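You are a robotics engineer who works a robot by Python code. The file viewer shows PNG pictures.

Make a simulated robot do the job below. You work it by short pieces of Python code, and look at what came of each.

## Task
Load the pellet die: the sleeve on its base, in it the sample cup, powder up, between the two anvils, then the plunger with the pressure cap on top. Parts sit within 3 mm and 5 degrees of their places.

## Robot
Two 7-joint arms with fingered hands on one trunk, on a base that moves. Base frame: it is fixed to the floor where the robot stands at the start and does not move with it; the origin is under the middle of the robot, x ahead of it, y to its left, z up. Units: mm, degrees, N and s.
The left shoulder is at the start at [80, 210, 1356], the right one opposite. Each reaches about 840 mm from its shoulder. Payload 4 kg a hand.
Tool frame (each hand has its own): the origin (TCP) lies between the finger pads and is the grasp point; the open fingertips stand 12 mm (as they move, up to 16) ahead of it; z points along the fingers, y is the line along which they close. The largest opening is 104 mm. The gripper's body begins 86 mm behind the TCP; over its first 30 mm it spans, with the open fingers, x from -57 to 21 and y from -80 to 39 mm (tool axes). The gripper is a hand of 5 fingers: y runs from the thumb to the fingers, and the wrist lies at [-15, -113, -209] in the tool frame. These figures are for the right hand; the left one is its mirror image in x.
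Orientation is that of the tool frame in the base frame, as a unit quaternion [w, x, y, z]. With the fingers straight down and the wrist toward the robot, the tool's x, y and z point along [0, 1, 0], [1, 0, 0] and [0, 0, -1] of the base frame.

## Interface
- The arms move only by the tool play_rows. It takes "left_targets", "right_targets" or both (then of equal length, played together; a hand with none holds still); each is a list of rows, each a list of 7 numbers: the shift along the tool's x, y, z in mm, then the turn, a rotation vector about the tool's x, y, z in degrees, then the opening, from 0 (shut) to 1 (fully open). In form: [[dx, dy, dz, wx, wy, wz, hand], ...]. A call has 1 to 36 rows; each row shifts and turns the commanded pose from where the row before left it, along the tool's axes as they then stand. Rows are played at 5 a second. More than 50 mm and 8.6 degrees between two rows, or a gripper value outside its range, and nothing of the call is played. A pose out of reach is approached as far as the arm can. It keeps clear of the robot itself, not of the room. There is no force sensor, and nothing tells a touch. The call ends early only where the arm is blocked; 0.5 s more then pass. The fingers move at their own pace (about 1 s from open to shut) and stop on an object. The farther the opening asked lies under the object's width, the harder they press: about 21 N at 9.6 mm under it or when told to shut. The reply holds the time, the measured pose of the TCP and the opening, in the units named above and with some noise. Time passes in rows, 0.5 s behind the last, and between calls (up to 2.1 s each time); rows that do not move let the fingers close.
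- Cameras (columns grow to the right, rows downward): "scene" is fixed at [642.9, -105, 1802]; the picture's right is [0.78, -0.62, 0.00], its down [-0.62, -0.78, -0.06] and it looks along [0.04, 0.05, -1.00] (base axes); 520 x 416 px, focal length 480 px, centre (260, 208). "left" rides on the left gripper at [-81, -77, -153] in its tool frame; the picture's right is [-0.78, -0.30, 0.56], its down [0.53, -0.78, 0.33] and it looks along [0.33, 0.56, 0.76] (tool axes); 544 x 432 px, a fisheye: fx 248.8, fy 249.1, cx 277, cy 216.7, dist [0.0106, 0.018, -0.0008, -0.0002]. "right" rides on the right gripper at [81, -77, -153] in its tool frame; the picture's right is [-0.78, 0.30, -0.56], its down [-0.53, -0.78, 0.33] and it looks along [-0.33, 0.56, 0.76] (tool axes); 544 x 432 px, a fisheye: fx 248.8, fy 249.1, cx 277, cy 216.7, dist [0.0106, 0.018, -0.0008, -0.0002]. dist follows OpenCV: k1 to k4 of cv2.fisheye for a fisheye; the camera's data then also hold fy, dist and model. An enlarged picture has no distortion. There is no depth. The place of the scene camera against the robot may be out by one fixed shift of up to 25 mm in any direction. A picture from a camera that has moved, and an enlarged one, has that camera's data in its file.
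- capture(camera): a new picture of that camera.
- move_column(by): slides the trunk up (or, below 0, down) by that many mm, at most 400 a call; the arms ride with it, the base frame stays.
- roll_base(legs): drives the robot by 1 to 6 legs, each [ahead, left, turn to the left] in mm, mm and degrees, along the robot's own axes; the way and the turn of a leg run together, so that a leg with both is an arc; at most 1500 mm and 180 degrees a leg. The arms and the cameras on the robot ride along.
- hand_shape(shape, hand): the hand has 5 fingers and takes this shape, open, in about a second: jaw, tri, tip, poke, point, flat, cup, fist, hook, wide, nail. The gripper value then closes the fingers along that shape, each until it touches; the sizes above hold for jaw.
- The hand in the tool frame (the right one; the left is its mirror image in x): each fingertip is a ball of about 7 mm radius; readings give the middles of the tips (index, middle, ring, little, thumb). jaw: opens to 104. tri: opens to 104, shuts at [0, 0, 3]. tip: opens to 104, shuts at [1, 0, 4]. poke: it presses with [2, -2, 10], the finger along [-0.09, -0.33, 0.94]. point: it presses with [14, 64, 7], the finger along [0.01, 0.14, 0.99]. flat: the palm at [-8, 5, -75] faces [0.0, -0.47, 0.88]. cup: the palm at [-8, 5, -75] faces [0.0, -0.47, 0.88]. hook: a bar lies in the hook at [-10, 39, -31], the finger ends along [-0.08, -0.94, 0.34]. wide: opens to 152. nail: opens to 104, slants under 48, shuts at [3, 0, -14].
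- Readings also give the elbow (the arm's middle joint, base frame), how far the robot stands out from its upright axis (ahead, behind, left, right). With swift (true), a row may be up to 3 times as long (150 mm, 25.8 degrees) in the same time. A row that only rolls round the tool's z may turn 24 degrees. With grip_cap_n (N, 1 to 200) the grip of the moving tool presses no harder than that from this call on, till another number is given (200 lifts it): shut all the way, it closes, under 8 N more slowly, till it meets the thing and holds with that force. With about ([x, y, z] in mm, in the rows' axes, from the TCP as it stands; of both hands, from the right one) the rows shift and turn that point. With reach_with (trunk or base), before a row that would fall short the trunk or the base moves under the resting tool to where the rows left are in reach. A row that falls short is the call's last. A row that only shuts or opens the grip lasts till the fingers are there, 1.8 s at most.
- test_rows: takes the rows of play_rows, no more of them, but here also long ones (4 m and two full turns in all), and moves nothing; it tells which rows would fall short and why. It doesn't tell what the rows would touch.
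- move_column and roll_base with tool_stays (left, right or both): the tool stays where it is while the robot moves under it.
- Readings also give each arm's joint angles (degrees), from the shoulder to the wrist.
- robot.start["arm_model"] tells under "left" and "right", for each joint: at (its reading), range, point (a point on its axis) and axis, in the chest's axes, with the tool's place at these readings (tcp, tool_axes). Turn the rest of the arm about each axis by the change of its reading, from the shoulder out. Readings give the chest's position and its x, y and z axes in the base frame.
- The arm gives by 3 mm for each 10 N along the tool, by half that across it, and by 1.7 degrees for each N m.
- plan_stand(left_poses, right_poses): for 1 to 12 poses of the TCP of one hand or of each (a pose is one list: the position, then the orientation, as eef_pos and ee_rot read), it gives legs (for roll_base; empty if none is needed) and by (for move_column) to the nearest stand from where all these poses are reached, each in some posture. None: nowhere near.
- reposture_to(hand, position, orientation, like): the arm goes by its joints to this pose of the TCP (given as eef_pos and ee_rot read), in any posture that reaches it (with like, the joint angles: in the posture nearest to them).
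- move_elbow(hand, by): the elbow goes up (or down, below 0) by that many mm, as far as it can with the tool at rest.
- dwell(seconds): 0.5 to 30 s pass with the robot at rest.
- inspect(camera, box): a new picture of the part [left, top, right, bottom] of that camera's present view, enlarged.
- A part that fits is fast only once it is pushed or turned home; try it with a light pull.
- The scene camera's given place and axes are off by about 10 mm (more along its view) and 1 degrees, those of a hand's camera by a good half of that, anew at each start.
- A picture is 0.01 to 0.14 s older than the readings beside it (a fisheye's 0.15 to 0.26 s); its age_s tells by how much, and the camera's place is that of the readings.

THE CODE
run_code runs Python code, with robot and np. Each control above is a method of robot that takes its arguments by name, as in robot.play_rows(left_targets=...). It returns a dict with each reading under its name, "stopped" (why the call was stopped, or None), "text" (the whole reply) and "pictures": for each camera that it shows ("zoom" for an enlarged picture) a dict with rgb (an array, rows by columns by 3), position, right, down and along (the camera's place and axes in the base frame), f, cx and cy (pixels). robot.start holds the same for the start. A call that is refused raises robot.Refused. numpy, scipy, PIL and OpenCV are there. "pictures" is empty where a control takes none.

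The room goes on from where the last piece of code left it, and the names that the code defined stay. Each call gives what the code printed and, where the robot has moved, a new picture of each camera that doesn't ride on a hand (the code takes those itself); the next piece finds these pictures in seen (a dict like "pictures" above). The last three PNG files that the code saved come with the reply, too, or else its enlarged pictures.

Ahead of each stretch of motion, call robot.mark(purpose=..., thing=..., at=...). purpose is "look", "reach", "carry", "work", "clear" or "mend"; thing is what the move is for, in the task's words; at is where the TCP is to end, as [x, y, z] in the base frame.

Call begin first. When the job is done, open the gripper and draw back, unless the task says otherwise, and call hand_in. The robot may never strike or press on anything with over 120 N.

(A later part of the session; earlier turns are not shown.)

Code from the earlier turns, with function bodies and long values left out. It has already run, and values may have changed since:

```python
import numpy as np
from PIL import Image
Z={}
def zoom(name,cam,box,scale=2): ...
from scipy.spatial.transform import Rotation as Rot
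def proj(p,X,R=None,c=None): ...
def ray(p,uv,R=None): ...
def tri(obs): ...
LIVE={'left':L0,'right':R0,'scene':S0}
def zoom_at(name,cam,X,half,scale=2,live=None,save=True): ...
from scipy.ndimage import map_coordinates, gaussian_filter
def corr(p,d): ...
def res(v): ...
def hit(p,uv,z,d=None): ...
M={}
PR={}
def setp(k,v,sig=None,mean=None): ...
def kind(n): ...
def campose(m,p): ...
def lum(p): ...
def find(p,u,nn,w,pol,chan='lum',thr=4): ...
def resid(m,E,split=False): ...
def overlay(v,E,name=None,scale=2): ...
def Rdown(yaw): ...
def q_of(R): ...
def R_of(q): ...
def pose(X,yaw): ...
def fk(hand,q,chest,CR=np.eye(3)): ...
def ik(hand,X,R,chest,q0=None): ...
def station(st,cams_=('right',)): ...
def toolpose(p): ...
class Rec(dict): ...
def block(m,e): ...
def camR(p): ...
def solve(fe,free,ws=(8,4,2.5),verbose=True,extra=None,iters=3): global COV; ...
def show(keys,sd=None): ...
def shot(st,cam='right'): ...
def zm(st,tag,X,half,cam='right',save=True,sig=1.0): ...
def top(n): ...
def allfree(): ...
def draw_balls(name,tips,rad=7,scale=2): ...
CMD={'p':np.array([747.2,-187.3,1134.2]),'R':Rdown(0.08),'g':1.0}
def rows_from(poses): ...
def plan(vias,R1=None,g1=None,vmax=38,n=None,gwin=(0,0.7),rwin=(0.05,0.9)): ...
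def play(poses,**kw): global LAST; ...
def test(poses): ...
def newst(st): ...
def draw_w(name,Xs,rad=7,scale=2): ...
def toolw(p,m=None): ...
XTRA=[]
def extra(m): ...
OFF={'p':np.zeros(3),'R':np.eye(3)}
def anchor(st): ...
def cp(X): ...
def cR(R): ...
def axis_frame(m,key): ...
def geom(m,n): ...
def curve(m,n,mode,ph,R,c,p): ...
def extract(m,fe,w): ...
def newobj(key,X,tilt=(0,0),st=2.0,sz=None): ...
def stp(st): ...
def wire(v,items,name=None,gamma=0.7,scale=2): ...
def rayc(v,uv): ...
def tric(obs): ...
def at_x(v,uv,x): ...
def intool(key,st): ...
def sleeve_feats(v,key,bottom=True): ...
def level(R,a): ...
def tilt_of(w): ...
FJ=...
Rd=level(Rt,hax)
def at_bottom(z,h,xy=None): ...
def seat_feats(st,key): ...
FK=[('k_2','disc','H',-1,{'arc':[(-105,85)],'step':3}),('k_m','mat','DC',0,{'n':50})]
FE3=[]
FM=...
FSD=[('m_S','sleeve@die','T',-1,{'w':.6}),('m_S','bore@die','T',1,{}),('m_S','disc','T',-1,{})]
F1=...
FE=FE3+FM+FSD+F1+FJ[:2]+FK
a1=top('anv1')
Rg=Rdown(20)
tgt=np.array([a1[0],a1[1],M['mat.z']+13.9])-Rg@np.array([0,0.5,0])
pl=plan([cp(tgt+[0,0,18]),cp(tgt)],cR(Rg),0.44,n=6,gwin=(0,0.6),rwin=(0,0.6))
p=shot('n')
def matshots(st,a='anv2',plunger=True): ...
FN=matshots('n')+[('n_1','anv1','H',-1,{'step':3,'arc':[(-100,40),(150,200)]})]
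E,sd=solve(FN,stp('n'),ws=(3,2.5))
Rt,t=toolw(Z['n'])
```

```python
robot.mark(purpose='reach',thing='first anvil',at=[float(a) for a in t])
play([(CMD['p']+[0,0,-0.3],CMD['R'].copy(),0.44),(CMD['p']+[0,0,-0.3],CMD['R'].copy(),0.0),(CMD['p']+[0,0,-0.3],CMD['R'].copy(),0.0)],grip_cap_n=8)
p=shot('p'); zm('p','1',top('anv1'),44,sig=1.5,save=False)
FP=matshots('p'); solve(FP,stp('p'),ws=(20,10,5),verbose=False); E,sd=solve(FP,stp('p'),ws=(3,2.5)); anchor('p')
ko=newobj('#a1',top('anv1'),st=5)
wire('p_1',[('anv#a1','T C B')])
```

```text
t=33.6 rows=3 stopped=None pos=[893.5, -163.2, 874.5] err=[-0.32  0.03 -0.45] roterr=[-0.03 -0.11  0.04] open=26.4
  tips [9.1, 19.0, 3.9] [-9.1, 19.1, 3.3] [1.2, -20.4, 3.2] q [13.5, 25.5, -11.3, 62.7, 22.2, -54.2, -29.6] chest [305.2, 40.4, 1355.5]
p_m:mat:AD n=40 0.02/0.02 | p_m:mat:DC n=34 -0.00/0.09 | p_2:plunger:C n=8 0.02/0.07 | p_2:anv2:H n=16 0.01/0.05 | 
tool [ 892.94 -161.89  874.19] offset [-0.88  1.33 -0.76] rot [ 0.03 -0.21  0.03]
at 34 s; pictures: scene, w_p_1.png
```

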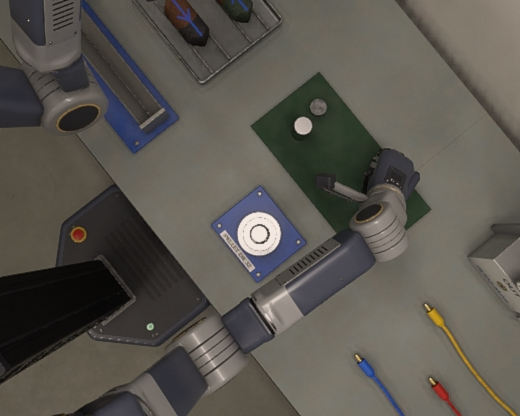

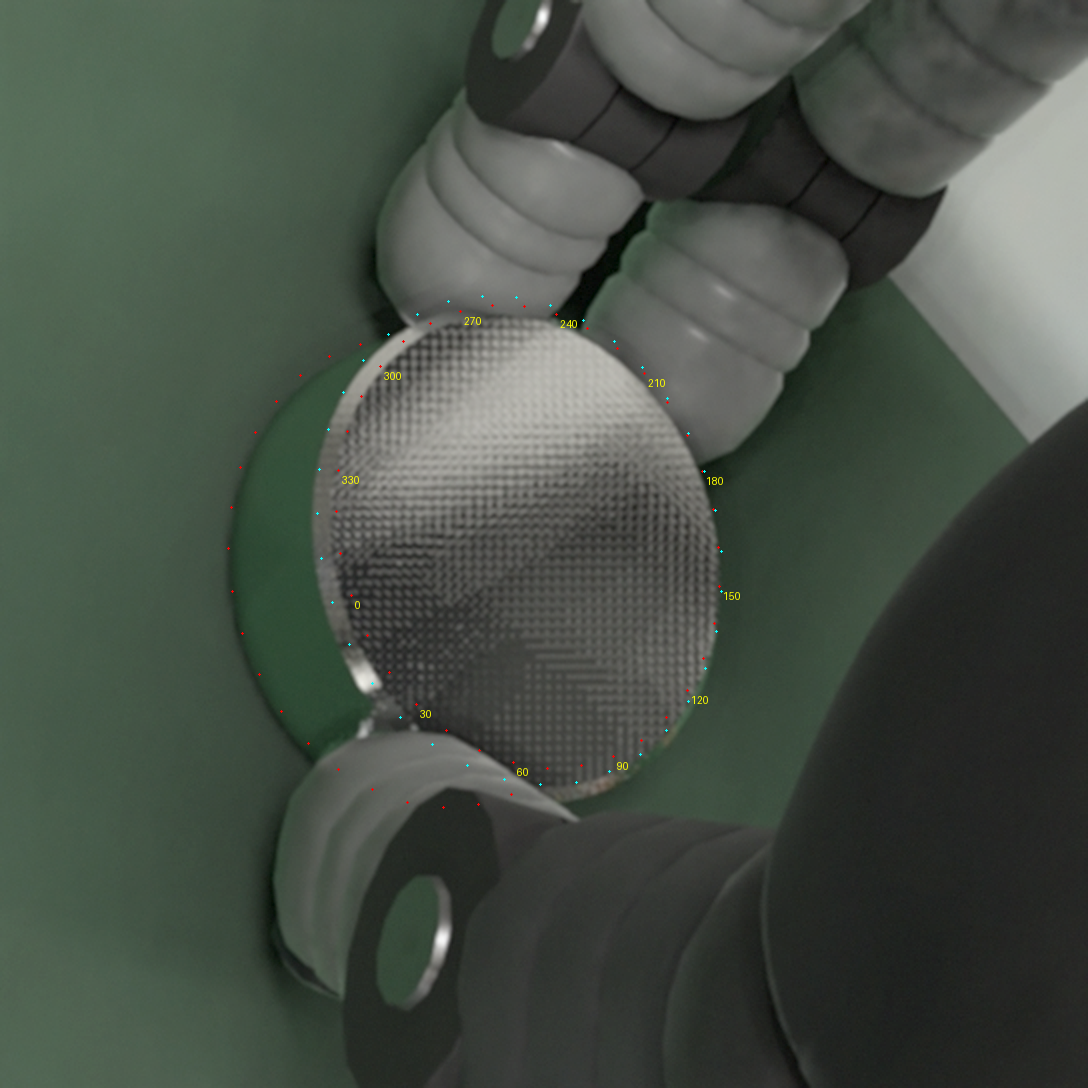

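```python
def lum(p):
    if 'grn' not in p:
        a=p['rgb'].astype(float); p['lum']=gaussian_filter(a@np.array([.5,.2,.3]),0.7); p['chr']=gaussian_filter(a[...,0]-a[...,2],0.7)
        p['grn']=gaussian_filter(a[...,1]-(a[...,0]+a[...,2])/2,1.0)*3
    return p['lum']
ko=newobj('#a1',top('anv1')+[-1,-.3,0],st=0.3)
FA=[('p_1','anv#a1','H',-1,{'arc':[(-78,12),(160,178)],'step':3}),('p_1','anv#a1','H',1,{'arc':[(100,178),(-65,0)],'step':3,'chan':'grn'}),('p_1','anv#a1','H',-1,{'arc':[(195,240)],'step':3}),('p_1','anv#a1','B',0,{'arc':[(-60,15)],'step':3,'chan':'grn','thr':1.5})]
solve(FA[:3],ko[:2],ws=(12,6,3),verbose=False)
FN2=[('n_1','anv1','H',-1,{'step':3,'arc':[(-120,40),(150,240)]}),('n_1','anv1','H',1,{'arc':[(100,180),(-65,0)],'step':3,'chan':'grn'}),('n_1','anv1','B',0,{'arc':[(-60,15)],'step':3,'chan':'grn','thr':1.5}),('n_1','anv1','T',-1,{'arc':[(-75,-55),(15,45)],'step':3}) ]
FN2[-1]=('n_1','anv1','T',1,{'arc':[(-75,-55),(15,45)],'step':3})
XTRA.append(lambda m:[(m['#a1.z']-m['mat.z']-m['anv.h'])/0.1])
FE+=FN[:-1]+FN2+FP+FA+[('m_1','anv1','B',0,{'arc':[(-60,60)],'step':3,'chan':'grn','thr':1.5})]
E,sd=solve(FE,allfree(),ws=(4,2.5),verbose=('m_1','n_','p_'),extra=extra)
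show([k for k in allfree() if k.startswith(('right','mat','anv','#a1','sleeve','bore','disc.z'))],sd)
anchor('p'); held,hax=intool('#a1','p'); print(held,np.degrees(hax)); overlay('p_1',E); overlay('n_1',E)
```

```text
m_1:anv1:H n=102 -0.05/0.40 | n_m:mat:AD n=40 0.05/0.05 | n_m:mat:DC n=36 -0.03/0.17 | n_2:plunger:C n=8 0.06/0.17 | n_2:anv2:H n=16 0.02/0.07 | n_1:anv1:H n=78 0.14/0.31 | n_1:anv1:H n=46 -0.11/0.32 | n_1:anv1:T n=17 0.17/0.44 | p_m:mat:AD n=40 0.00/0.03 | p_m:mat:DC n=34 0.00/0.10 | p_2:plunger:C n=8 0.05/0.21 | p_2:anv2:H n=16 0.04/0.06 | p_1:anv#a1:H n=36 0.15/0.24 | p_1:anv#a1:H n=47 -0.07/0.31 | p_1:anv#a1:H n=14 -0.68/0.59 | p_1:anv#a1:B n=8 -2.64/2.73 | m_1:anv1:B n=10 -1.62/1.65 | 
right0=-1.04±0.30, right1=-1.55±0.36, right2=-1.44±0.87, right3=0.18±0.08, right4=-0.07±0.07, right5=0.80±0.09, sleeve.x=847.13±0.62, sleeve.y=-93.65±0.43, anv1.x=893.35±0.67, anv1.y=-161.74±0.47, anv2.x=892.53±0.69, anv2.y=3.36±0.49, mat.z=861.60±0.83, disc.z=881.14±0.82, sleeve.h=56.60±0.22, sleeve.r=29.07±0.06, sleeve.c=0.96±0.03, anv.h=12.78±0.13, anv.r=15.82±0.04, anv.c=0.81±0.04, bore.r=16.24±0.04, bore.c=1.48±0.03, sleeve@die.x=656.99±0.60, sleeve@die.y=-115.19±0.49, #a1.x=892.50±0.71, #a1.y=-162.42±0.58, #a1.z=874.37±0.82, #a1.tx=-0.12±0.25, #a1.ty=-0.07±0.23
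tool [ 892.53 -162.27  874.74] offset [-1.3   0.95 -0.21] rot [ 0.01 -0.18  0.03]
[-0.13 -0.07  0.37] [  0.06   0.11 -57.3 ]
at 34 s; pictures: ov_p_1.png, ov_n_1.png
```

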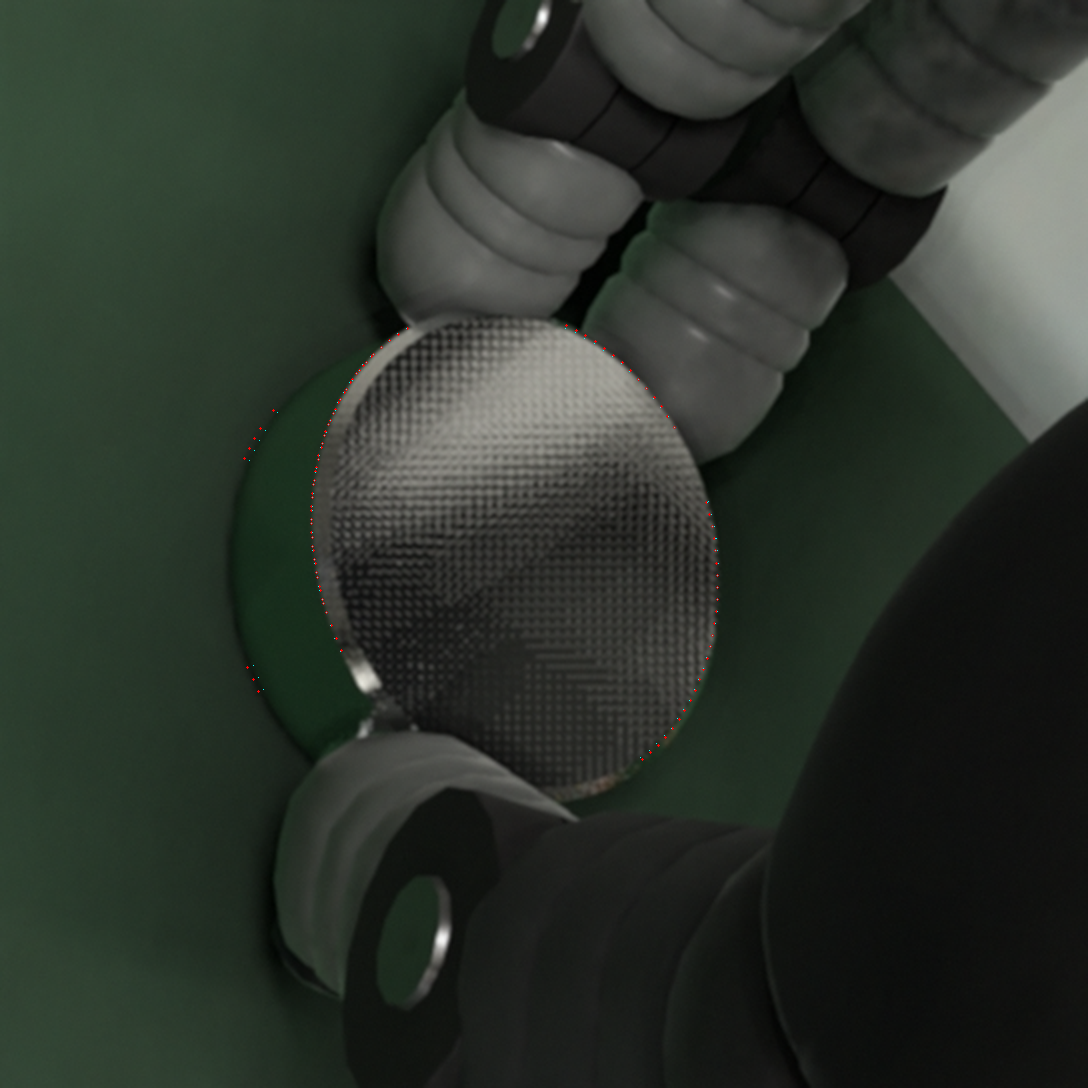

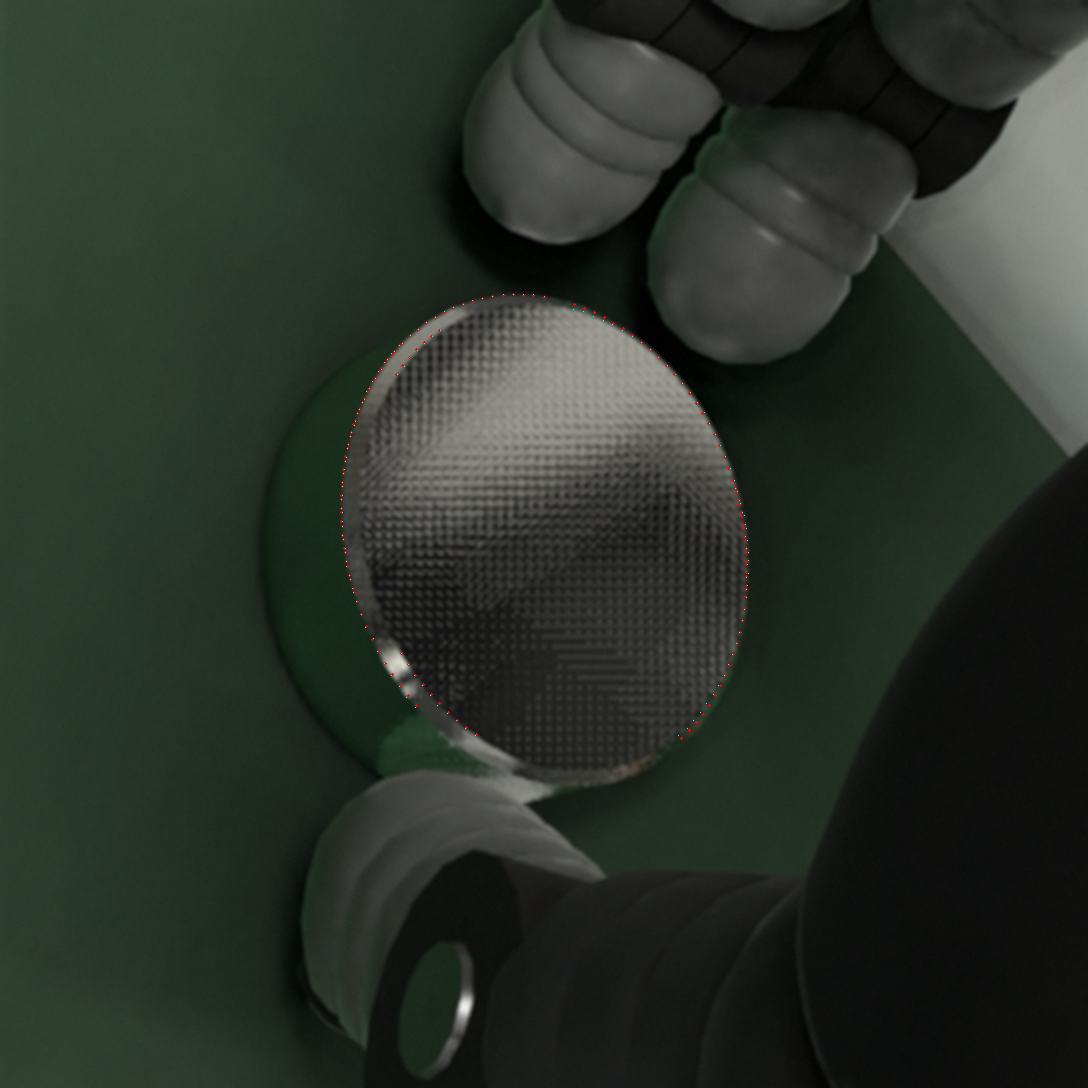

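```python
def carry_to_die(thing,held,hax,h,gap,yaw=20,final=-2.0,vmax=30,lift=18,ztop=None):
    global Rd
    OFF['p']=np.array([-1.0,1.5,0.5]); OFF['R']=Rot.from_rotvec(np.radians([0,-0.05,-0.1])).as_matrix()
    Rd=level(Rdown(yaw),hax); b=top('bore@die'); zt=b[2] if ztop is None else ztop
    tgt=np.array([b[0],b[1],zt+gap+h])-Rd@held
    robot.mark(purpose='carry',thing=thing,at=[float(tgt[0]),float(tgt[1]),float(tgt[2]-gap+final)])
    s0=CMD['p'].copy(); e0=cp(tgt); d=e0-s0
    pl=plan([s0+[0,0,lift],s0+d*[.16,.16,0]+[0,0,max(lift+10,d[2]*0.66)],s0+d*[.5,.5,0]+[0,0,d[2]+8],s0+d*[.88,.88,0]+[0,0,d[2]+8],e0],cR(Rd),vmax=vmax,rwin=(0.2,0.85))
    print(np.array([p_[0] for p_ in pl])[:, :].round(0).tolist())
    return pl
play(carry_to_die('first anvil',held,hax,M['anv.h'],7))
```

```text
[[894.0, -163.0, 879.0], [894.0, -163.0, 889.0], [890.0, -162.0, 904.0], [875.0, -160.0, 917.0], [855.0, -156.0, 930.0], [833.0, -151.0, 944.0], [809.0, -146.0, 957.0], [783.0, -141.0, 965.0], [755.0, -136.0, 965.0], [729.0, -131.0, 965.0], [706.0, -126.0, 965.0], [686.0, -122.0, 965.0], [671.0, -119.0, 962.0], [661.0, -117.0, 959.0], [658.0, -117.0, 957.0]]
t=36.9 rows=15 stopped=None pos=[657.0, -118.1, 958.0] err=[-1.01 -1.56  0.61] roterr=[-0.16 -0.06  0.01] open=25.9
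  tips [9.1, 19.0, 3.9] [-9.1, 19.1, 3.3] [1.2, -20.4, 3.2] q [16.4, -19.1, -12.5, 122.3, 12.0, -69.8, -26.6] chest [302.6, 40.5, 1355.4]
at 37 s; pictures: scene
```

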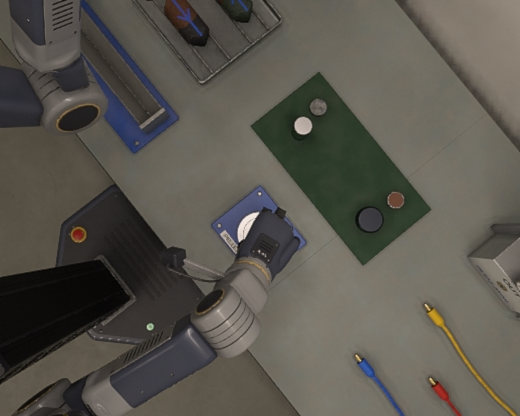

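```python
def die_shots(st):
    p=shot(st); Image.fromarray(p['rgb']).resize((1088,864),Image.LANCZOS).save('R.png')
    zm(st,'1',top('bore@die')+[0,0,8],48,sig=1.5,save=False); zm(st,'2',top('disc')+[0,0,10],52,sig=1.3,save=False); zm(st,'m',[830,0,861],(70,70),save=False)
die_shots('q'); Rt,t=toolw(Z['q']); print(t)
ko=newobj('#a2',Rt@held+t,tilt_of(Rt@hax),st=3)
wire('q_1',[('anv#a2','T C B'),('sleeve@die','T C'),('bore@die','T C')]); wire('q_2',[('disc','T'),('sleeve@die','B S+ S-')])
```

```text
[ 656.53 -116.3   958.22]
at 37 s; pictures: R.png, w_q_1.png, w_q_2.png
```

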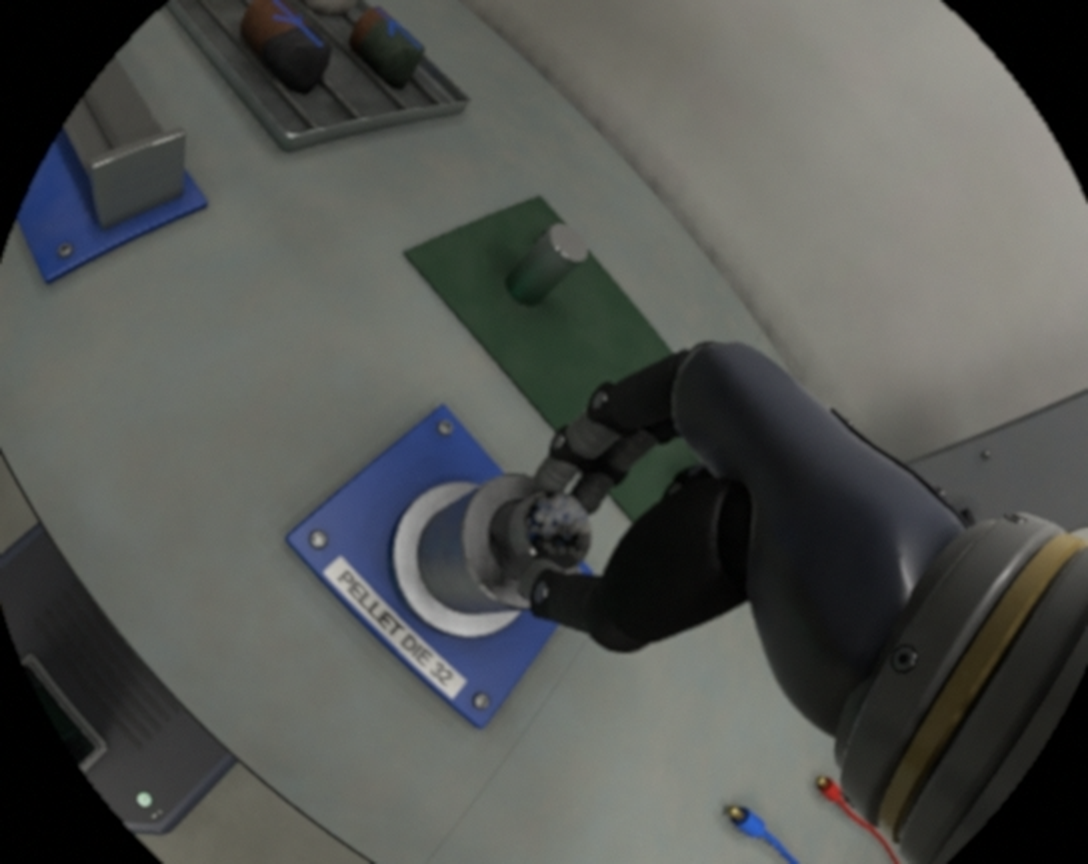

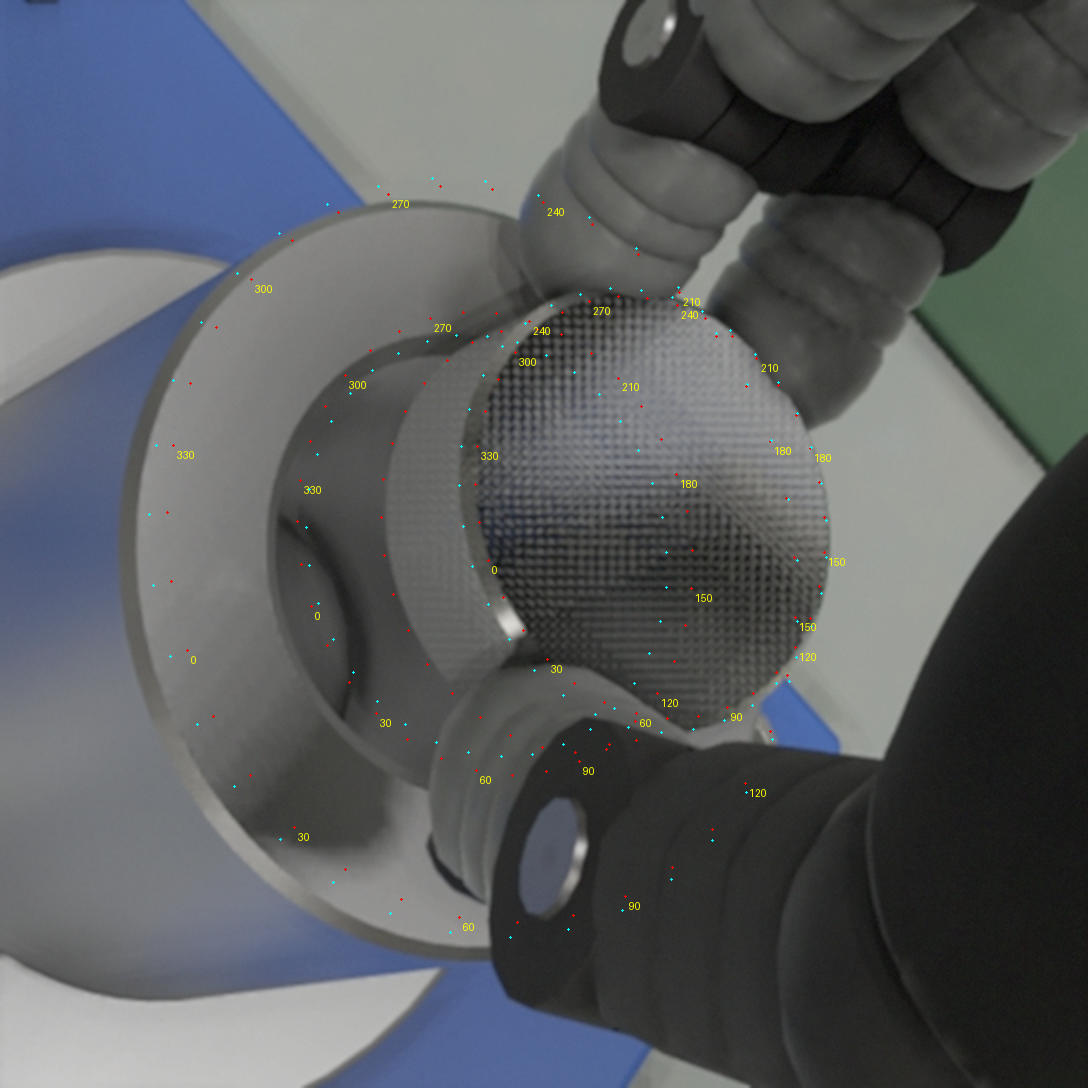

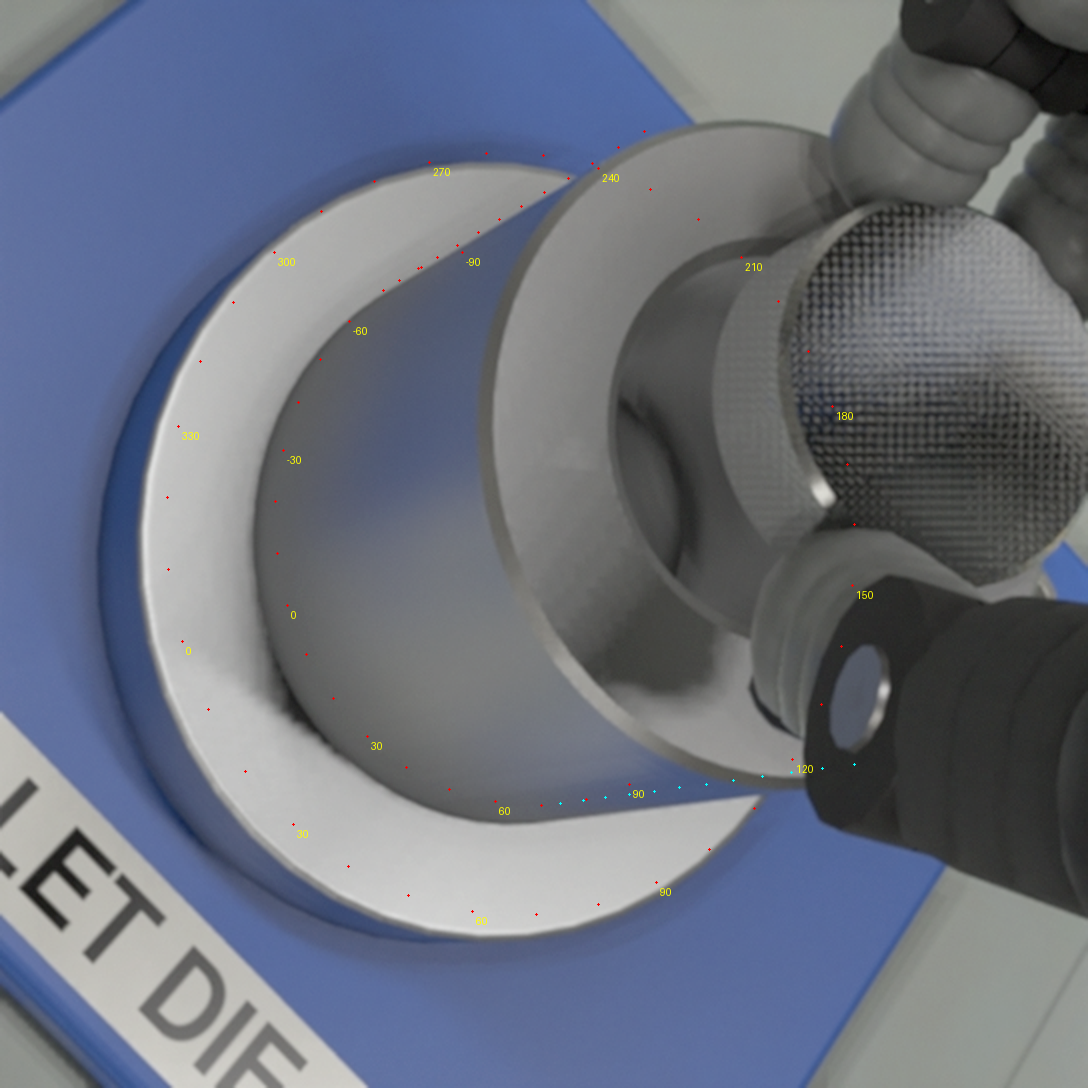

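```python
def newst(st):
    for i in range(6): setp(f'{st}.{i}',M.get(f'{st}.{i}',0),1.4 if i<3 else 0.1,0)
def seed_from_cmd(st,off=None):
    M.update(zip(stp(st)[:3],CMD['p']+(OFF['p'] if off is None else off)-toolpose(Z[st])[1]))
def die_feats(st,bore=True):
    a,b2=st+'_1',st+'_2'; s_='sleeve@die'
    F=[(b2,'disc','H',-1,{'arc':[(-110,95)],'step':3}),(st+'_m','mat','DC',0,{'n':50}),(b2,s_,'S-',1,{'span':(0.55,0.97)}),(b2,s_,'S+',1,{'span':(0.5,0.97)}),
       (a,s_,'T',-1,{'arc':[(-95,0),(42,58)],'step':3,'thr':2})]
    if bore: F+=[(a,'bore@die','T',1,{'arc':[(-75,10)],'step':3,'thr':2})]
    return F
def locate_die(st,bore=True,verbose=True):
    newst(st); seed_from_cmd(st); F=die_feats(st,bore)
    solve(F[:4],stp(st),ws=(14,8,4),verbose=False); E,sd=solve(F,stp(st),ws=(3,2.5),verbose=verbose); anchor(st); return F,E
FQ,E1=locate_die('q')
Rt,t=toolw(Z['q']); ko=newobj('#a2',Rt@held+t,tilt_of(Rt@hax),st=1.0,sz=0.4)
def anv_feats(v,key):
    n='anv'+key
    return [(v,n,'H',1,{'arc':[(105,175)],'step':3}),(v,n,'H',-1,{'arc':[(195,235)],'step':3}),(v,n,'B',-1,{'arc':[(-65,25)],'step':3,'thr':1.5}),(v,n,'C',1,{'arc':[(-45,0)],'step':3,'thr':1.5}),(v,n,'T',1,{'arc':[(-80,-55)],'step':3})]
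F=anv_feats('q_1','#a2'); E,sd=solve(F,ko+['anv.h'],ws=(5,3,2.5)); show(ko+['anv.h'],sd); print(intool('#a2','q'),held)
X,Q=axis_frame(M,'#a2'); print('bottom',X-Q[:,2]*M['anv.h'],'bore',top('bore@die'))
overlay('q_1',E+E1); overlay('q_2',E1)
```

```text
q_2:disc:H n=67 -0.50/0.84 | q_m:mat:DC n=50 -0.06/0.25 | q_2:sleeve@die:S- n=25 0.17/0.15 | q_2:sleeve@die:S+ n=25 0.60/0.62 | q_1:sleeve@die:T n=38 0.03/0.12 | q_1:bore@die:T n=20 0.99/1.01 | 
tool [ 658.9  -116.51  959.56] offset [0.89 0.02 2.17] rot [-0.01 -0.01 -0.17]
q_1:anv#a2:H n=19 0.13/0.78 | q_1:anv#a2:H n=10 -1.02/0.69 | q_1:anv#a2:B n=30 0.06/0.13 | q_1:anv#a2:C n=15 -0.02/0.12 | q_1:anv#a2:T n=9 0.13/0.18 | 
#a2.x=659.05±0.27, #a2.y=-116.50±0.11, #a2.z=959.24±0.37, #a2.tx=-0.96±0.44, #a2.ty=0.46±0.46, anv.h=12.30±0.18
(array([-0.04,  0.15,  0.32]), array([ 0.01,  0.01, -1.  ])) [-0.13 -0.07  0.37]
bottom [ 658.96 -116.71  946.94] bore [ 656.99 -115.19  937.74]
at 37 s; pictures: ov_q_1.png, ov_q_2.png
```

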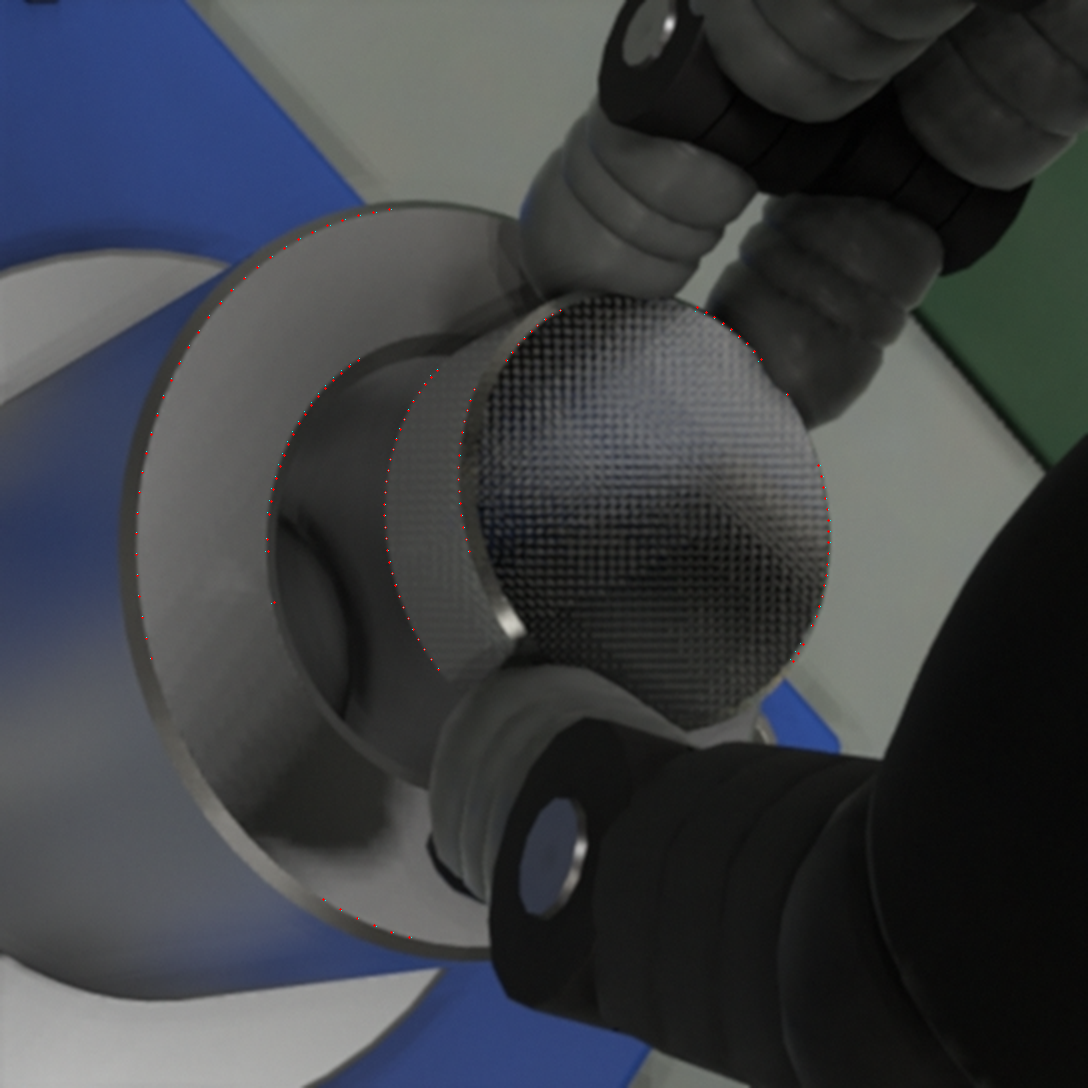

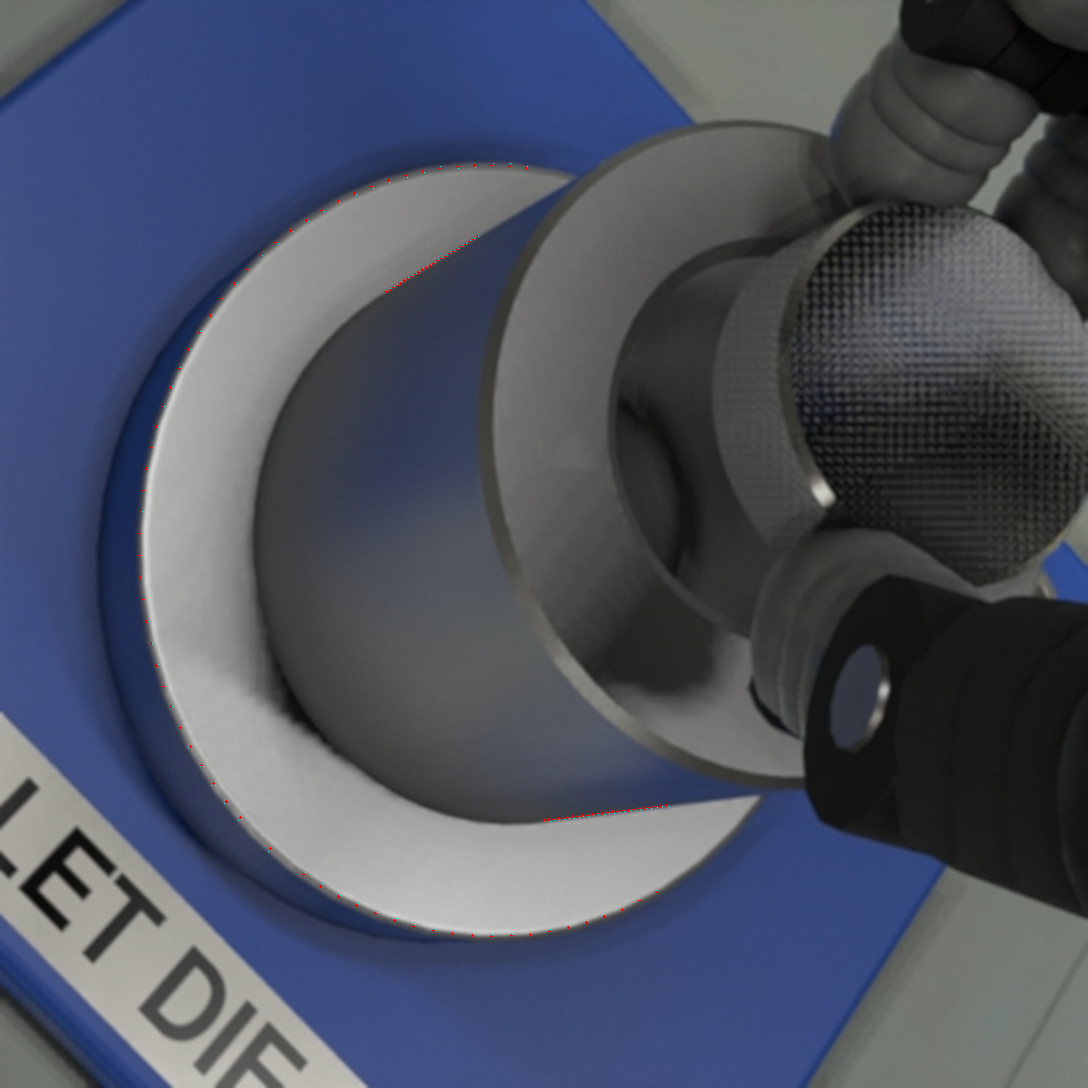

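```python
for e in E1: print(e[0],e[1],e[2],np.round(block(M,e),1)[::2])
for s_ in ['o','a','b','c','d','e','j','k','l','m','n','p','q']: newst(s_)
FE=[f for f in FE if not (f[2]=='B' and f[1].startswith('anv'))]
FQ2=FQ+[('q_1','sleeve@die','C',1,{'arc':[(-112,-85)],'step':3}),('q_2','sleeve@die','B',1,{'arc':[(-75,-10),(35,70)],'step':3})]
XTRA.append(lambda m:[(intool_m(m,'#a2','q')[2]-intool_m(m,'#a1','p')[2])/0.2])
def intool_m(m,key,st):
    Rt,t=toolw(Z[st],m); return Rt.T@(axis_frame(m,key)[0]-t)
FE+=FQ2+F
E,sd=solve(FE,allfree(),ws=(3,2.5),verbose=('q_','j_','k_','m_S'),extra=extra)
show([k for k in allfree() if k.startswith(('right','mat','anv','#a','sleeve','bore','disc','boss','q.'))],sd)
anchor('q'); X,Q=axis_frame(M,'#a2'); print('bottom',X-Q[:,2]*M['anv.h'],'bore',top('bore@die'))
for e in E:
    if e[0].startswith('q_'): print(e[0],e[1],e[2],np.round(block(M,e),1)[::2])
```

```text
q_2 disc H [ 1.1  1.  -0.9 -0.7 -0.9 -1.1 -1.2 -1.1 -0.5 -0.7 -0.8 -0.7 -0.6 -0.5 -0.6 -0.8 -1.  -1.  -0.7 -0.9 -0.8  0.9  1.4  1.9 -1.5 -1.3 -1.  -0.6 -0.6 -0.7 -0.7
 -0.7 -0.4 -0.5]
q_m mat DC [ 0.5  0.4  0.3  0.2  0.3  0.1  0.1  0.2  0.1 -0.   0.  -0.1 -0.1 -0.  -0.1 -0.1 -0.1 -0.3 -0.4 -0.3 -0.3 -0.4 -0.5 -0.5 -0.6]
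q_2 sleeve@die S- [0.  0.1 0.1 0.1 0.1 0.1 0.1 0.2 0.2 0.2 0.3 0.3 0.3]
q_2 sleeve@die S+ [0.5 0.6 0.5 0.6 0.6 0.6 0.6 0.7 0.6 0.7 0.6 0.7 0.7]
q_1 sleeve@die T [-0.3 -0.2 -0.3 -0.  -0.1  0.   0.1  0.1  0.1  0.3  0.3  0.3  0.2  0.1  0.1 -0.  -0.2  0.  -0. ]
q_1 bore@die T [0.7 0.8 0.9 1.1 1.  1.2 1.1 1.1 1.1 1. ]
m_S:sleeve@die:T n=72 -0.05/0.08 | m_S:bore@die:T n=72 -0.16/0.15 | m_S:disc:T n=72 0.01/0.11 | j_2:disc:H n=61 0.22/0.27 | j_m:mat:DC n=50 0.02/0.07 | k_2:disc:H n=54 0.22/0.43 | k_m:mat:DC n=50 0.02/0.07 | q_2:disc:H n=66 -0.17/0.44 | q_m:mat:DC n=50 -0.08/0.20 | q_2:sleeve@die:S- n=25 0.00/0.05 | q_2:sleeve@die:S+ n=25 0.15/0.15 | q_1:sleeve@die:T n=38 -0.15/0.19 | q_1:bore@die:T n=29 0.45/0.41 | q_1:sleeve@die:C n=7 -0.10/0.09 | q_2:sleeve@die:B n=34 0.19/0.16 | q_1:anv#a2:H n=23 -0.49/0.22 | q_1:anv#a2:H n=8 -1.70/1.62 | q_1:anv#a2:B n=30 -0.27/0.30 | q_1:anv#a2:C n=15 0.24/0.28 | q_1:anv#a2:T n=9 0.04/0.11 | 
right0=-1.15±0.29, right1=-1.41±0.37, right2=-1.98±0.71, right3=0.23±0.08, right4=-0.04±0.07, right5=0.79±0.10, boss.x=656.78±0.59, boss.y=-114.97±0.54, sleeve.x=846.89±0.60, sleeve.y=-93.46±0.49, anv1.x=893.29±0.65, anv1.y=-161.62±0.54, anv2.x=892.35±0.69, anv2.y=3.67±0.57, mat.z=861.94±0.56, boss.z=889.01±0.51, disc.z=881.15±0.50, sleeve.h=56.56±0.20, sleeve.r=29.13±0.07, sleeve.c=0.99±0.03, anv.h=12.73±0.12, anv.r=15.86±0.04, anv.c=0.82±0.04, boss.r=14.72±0.06, boss.c=0.46±0.06, disc.r=39.79±0.09, disc.c=0.29±0.04, bore.r=16.26±0.04, bore.c=1.49±0.03, sleeve@die.x=656.51±0.59, sleeve@die.y=-115.12±0.54, #a1.x=892.44±0.68, #a1.y=-162.66±0.59, #a1.z=874.65±0.55, #a1.tx=-0.17±0.24, #a1.ty=-0.15±0.22, q.0=1.99±0.46, q.1=-0.16±0.45, q.2=1.44±0.41, q.3=0.01±0.06, q.4=0.02±0.07, q.5=-0.08±0.06, #a2.x=658.96±0.59, #a2.y=-116.53±0.53, #a2.z=959.06±0.37, #a2.tx=-1.21±0.41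, #a2.ty=-0.08±0.52
tool [ 658.52 -116.45  959.66] offset [0.51 0.09 2.27] rot [-0.07 -0.13 -0.21]
bottom [ 658.97 -116.8   946.33] bore [ 656.51 -115.12  937.71]
q_2 disc H [ 1.9 -0.3  1.6 -0.7 -0.6 -0.4 -0.6 -0.6 -0.5 -0.3 -0.1 -0.2 -0.3 -0.5 -0.5 -0.4 -0.4 -0.7 -0.7 -0.1  1.5  1.5  1.9 -1.2 -0.7 -0.7 -0.6 -0.4 -0.4 -0.1 -0.1
 -0.3 -0.2]
q_m mat DC [ 0.4  0.3  0.3  0.2  0.3  0.2  0.1  0.1  0.   0.   0.  -0.1 -0.1  0.  -0.2 -0.2 -0.1 -0.2 -0.3 -0.3 -0.4 -0.4 -0.4 -0.5 -0.5]
q_2 sleeve@die S- [-0.1 -0.1 -0.  -0.1 -0.  -0.  -0.  -0.   0.   0.1  0.1  0.1  0.1]
q_2 sleeve@die S+ [0.1 0.2 0.1 0.1 0.1 0.2 0.2 0.2 0.1 0.2 0.1 0.2 0.3]
q_1 sleeve@die T [ 0.2  0.1  0.1  0.   0.  -0.1 -0.1 -0.2 -0.2 -0.1 -0.1 -0.1 -0.3 -0.4 -0.4 -0.5 -0.5 -0.3 -0.3]
q_1 bore@die T [0.6 0.6 0.7 0.6 0.6 0.5 0.4 0.4 0.3 0.2 0.4 0.4 0.3 0.3 0.3]
q_1 sleeve@die C [-0.1 -0.2 -0.1 -0.1]
q_2 sleeve@die B [0.2 0.1 0.1 0.1 0.2 0.2 0.1 0.1 0.1 0.  0.5 0.5 0.3 0.2 0.2 0.2 0.1]
q_1 anv#a2 H [-1.8 -2.2 -1.5 -0.7  0.2 -0.1  0.1  0.1  0.2 -0.2 -0.1 -0.3]
q_1 anv#a2 H [-1.7 -1.7 -1.6 -1.5]
q_1 anv#a2 B [ 0.2  0.3  0.1 -0.2 -0.5 -0.4 -0.3 -0.6 -0.6 -0.5 -0.3 -0.2 -0.2 -0.2 -0.1]
q_1 anv#a2 C [ 0.   0.  -0.1  0.   0.4  0.4  0.1  0.7]
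q_1 anv#a2 T [-0.3  0.3  0.   0.  -0. ]
at 37 s; pictures: none, as the robot has not moved
```

```python
print(Z['q']['age_s'],Z['q_1']['age_s'])
r=robot.dwell(seconds=0.5); print(r['time_s'],r['right_eef_pos'],r['right_opening'],r['right_joint angles'])
# the disc has a real chamfer: use its inner (T) edge only, where the chamfer is dark
def die_feats(st,bore=True):
    a,b2=st+'_1',st+'_2'; s_='sleeve@die'
    F=[(b2,'disc','T',-1,{'arc':[(-100,5),(35,95)],'step':3}),(st+'_m','mat','DC',0,{'n':50}),(b2,s_,'S-',1,{'span':(0.55,0.97)}),(b2,s_,'S+',1,{'span':(0.5,0.97)}),
       (a,s_,'T',-1,{'arc':[(-95,0),(42,58)],'step':3,'thr':2}),(a,s_,'C',1,{'arc':[(-112,-85)],'step':3}),(b2,s_,'B',1,{'arc':[(-75,-10),(35,70)],'step':3})]
    if bore: F+=[(a,'bore@die','T',1,{'arc':[(-75,10)],'step':3,'thr':2})]
    return F
def newst(st):
    for i in range(6): setp(f'{st}.{i}',M.get(f'{st}.{i}',0),1.4 if i<3 else 0.15,0)
die_shots('r'); print(toolpose(Z['r'])[1])
FR,E1=locate_die('r'); show(stp('r'))
Rt,t=toolw(Z['r']); ko=newobj('#a3',Rt@held+t,tilt_of(Rt@hax),st=1.0,sz=0.3)
F=anv_feats('r_1','#a3'); E,sd=solve(F,ko,ws=(5,3,2.5)); show(ko,sd); print(intool('#a3','r'),held)
X,Q=axis_frame(M,'#a3'); print('bottom',X-Q[:,2]*M['anv.h'],'bore',top('bore@die'))
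for e in E1+E: print(e[0],e[1],e[2],np.round(block(M,e),1)[::2])
overlay('r_1',E+E1)
```

```text
0.214 0.214
37.4 [657.1, -118.3, 958.0] 25.9 [16.3, -19.0, -12.5, 122.2, 12.0, -69.9, -26.6]
[ 656.69 -116.56  958.11]
r_2:disc:T n=53 0.57/0.61 | r_m:mat:DC n=50 -0.01/0.09 | r_2:sleeve@die:S- n=25 -0.29/0.32 | r_2:sleeve@die:S+ n=25 -0.21/0.22 | r_1:sleeve@die:T n=38 -0.31/0.30 | r_1:sleeve@die:C n=7 -0.28/0.30 | r_2:sleeve@die:B n=34 -0.45/0.44 | r_1:bore@die:T n=29 0.44/0.42 | 
tool [ 656.36 -116.25  958.56] offset [-1.65  0.29  1.17] rot [-0.12 -0.18 -0.1 ]
r.0=-0.33, r.1=0.31, r.2=0.44, r.3=-0.04, r.4=-0.09, r.5=0.01
r_1:anv#a3:H n=21 -0.45/0.20 | r_1:anv#a3:H n=8 -1.30/1.25 | r_1:anv#a3:B n=29 -0.30/0.33 | r_1:anv#a3:C n=15 0.21/0.22 | r_1:anv#a3:T n=9 0.12/0.14 | 
#a3.x=656.79±0.16, #a3.y=-116.35±0.08, #a3.z=957.93±0.24, #a3.tx=-1.43±0.40, #a3.ty=0.02±0.49
(array([-0.24,  0.37,  0.63]), array([ 0.02,  0.01, -1.  ])) [-0.13 -0.07  0.37]
bottom [ 656.79 -116.66  945.2 ] bore [ 656.51 -115.12  937.71]
r_2 disc T [ 0.4  0.4  0.2  0.3  0.6  0.6  0.4  0.6  0.7  0.9  0.9  0.6  0.5  0.6  0.7  0.6  0.4 -0.1  0.2  0.7  0.6  0.5  0.6  0.8  1.   0.9  0.7]
r_m mat DC [ 0.2  0.2  0.1  0.1  0.1  0.1  0.   0.1  0.1  0.  -0.   0.1 -0.1 -0.1 -0.  -0.1 -0.  -0.  -0.1 -0.  -0.1 -0.2 -0.2 -0.1 -0.2]
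r_2 sleeve@die S- [-0.4 -0.4 -0.4 -0.4 -0.4 -0.3 -0.3 -0.3 -0.2 -0.3 -0.2 -0.2 -0.1]
r_2 sleeve@die S+ [-0.2 -0.3 -0.3 -0.2 -0.1 -0.2 -0.3 -0.2 -0.2 -0.3 -0.1 -0.1 -0.2]
r_1 sleeve@die T [-0.1 -0.1 -0.1 -0.3 -0.3 -0.3 -0.3 -0.2 -0.3 -0.3 -0.2 -0.2 -0.3 -0.3 -0.6 -0.5 -0.1 -0.6 -0.5]
r_1 sleeve@die C [-0.3 -0.3 -0.3 -0.4]
r_2 sleeve@die B [-0.1 -0.3 -0.4 -0.5 -0.5 -0.5 -0.6 -0.7 -0.6 -0.7 -0.4 -0.4 -0.4 -0.5 -0.6 -0.4 -0.3]
r_1 bore@die T [0.5 0.5 0.5 0.5 0.4 0.5 0.4 0.3 0.3 0.2 0.3 0.1 0.3 1.5 0.9]
r_1 anv#a3 H [-2.1 -1.8 -1.3 -0.  -0.3  0.1 -0.   0.2 -0.1 -0.2 -0.2]
r_1 anv#a3 H [-1.3 -1.3 -1.2 -1.1]
r_1 anv#a3 B [-1.   0.1  0.1 -0.1 -0.2 -0.4 -0.6 -0.5 -0.5 -0.4 -0.5 -0.3 -0.2 -0.1 -0.1]
r_1 anv#a3 C [-0.  -0.  -0.1  0.5  0.3  0.3  0.4  0.3]
r_1 anv#a3 T [-0.1  0.4  0.1  0.  -0. ]
at 37 s; pictures: scene, R.png, ov_r_1.png
```

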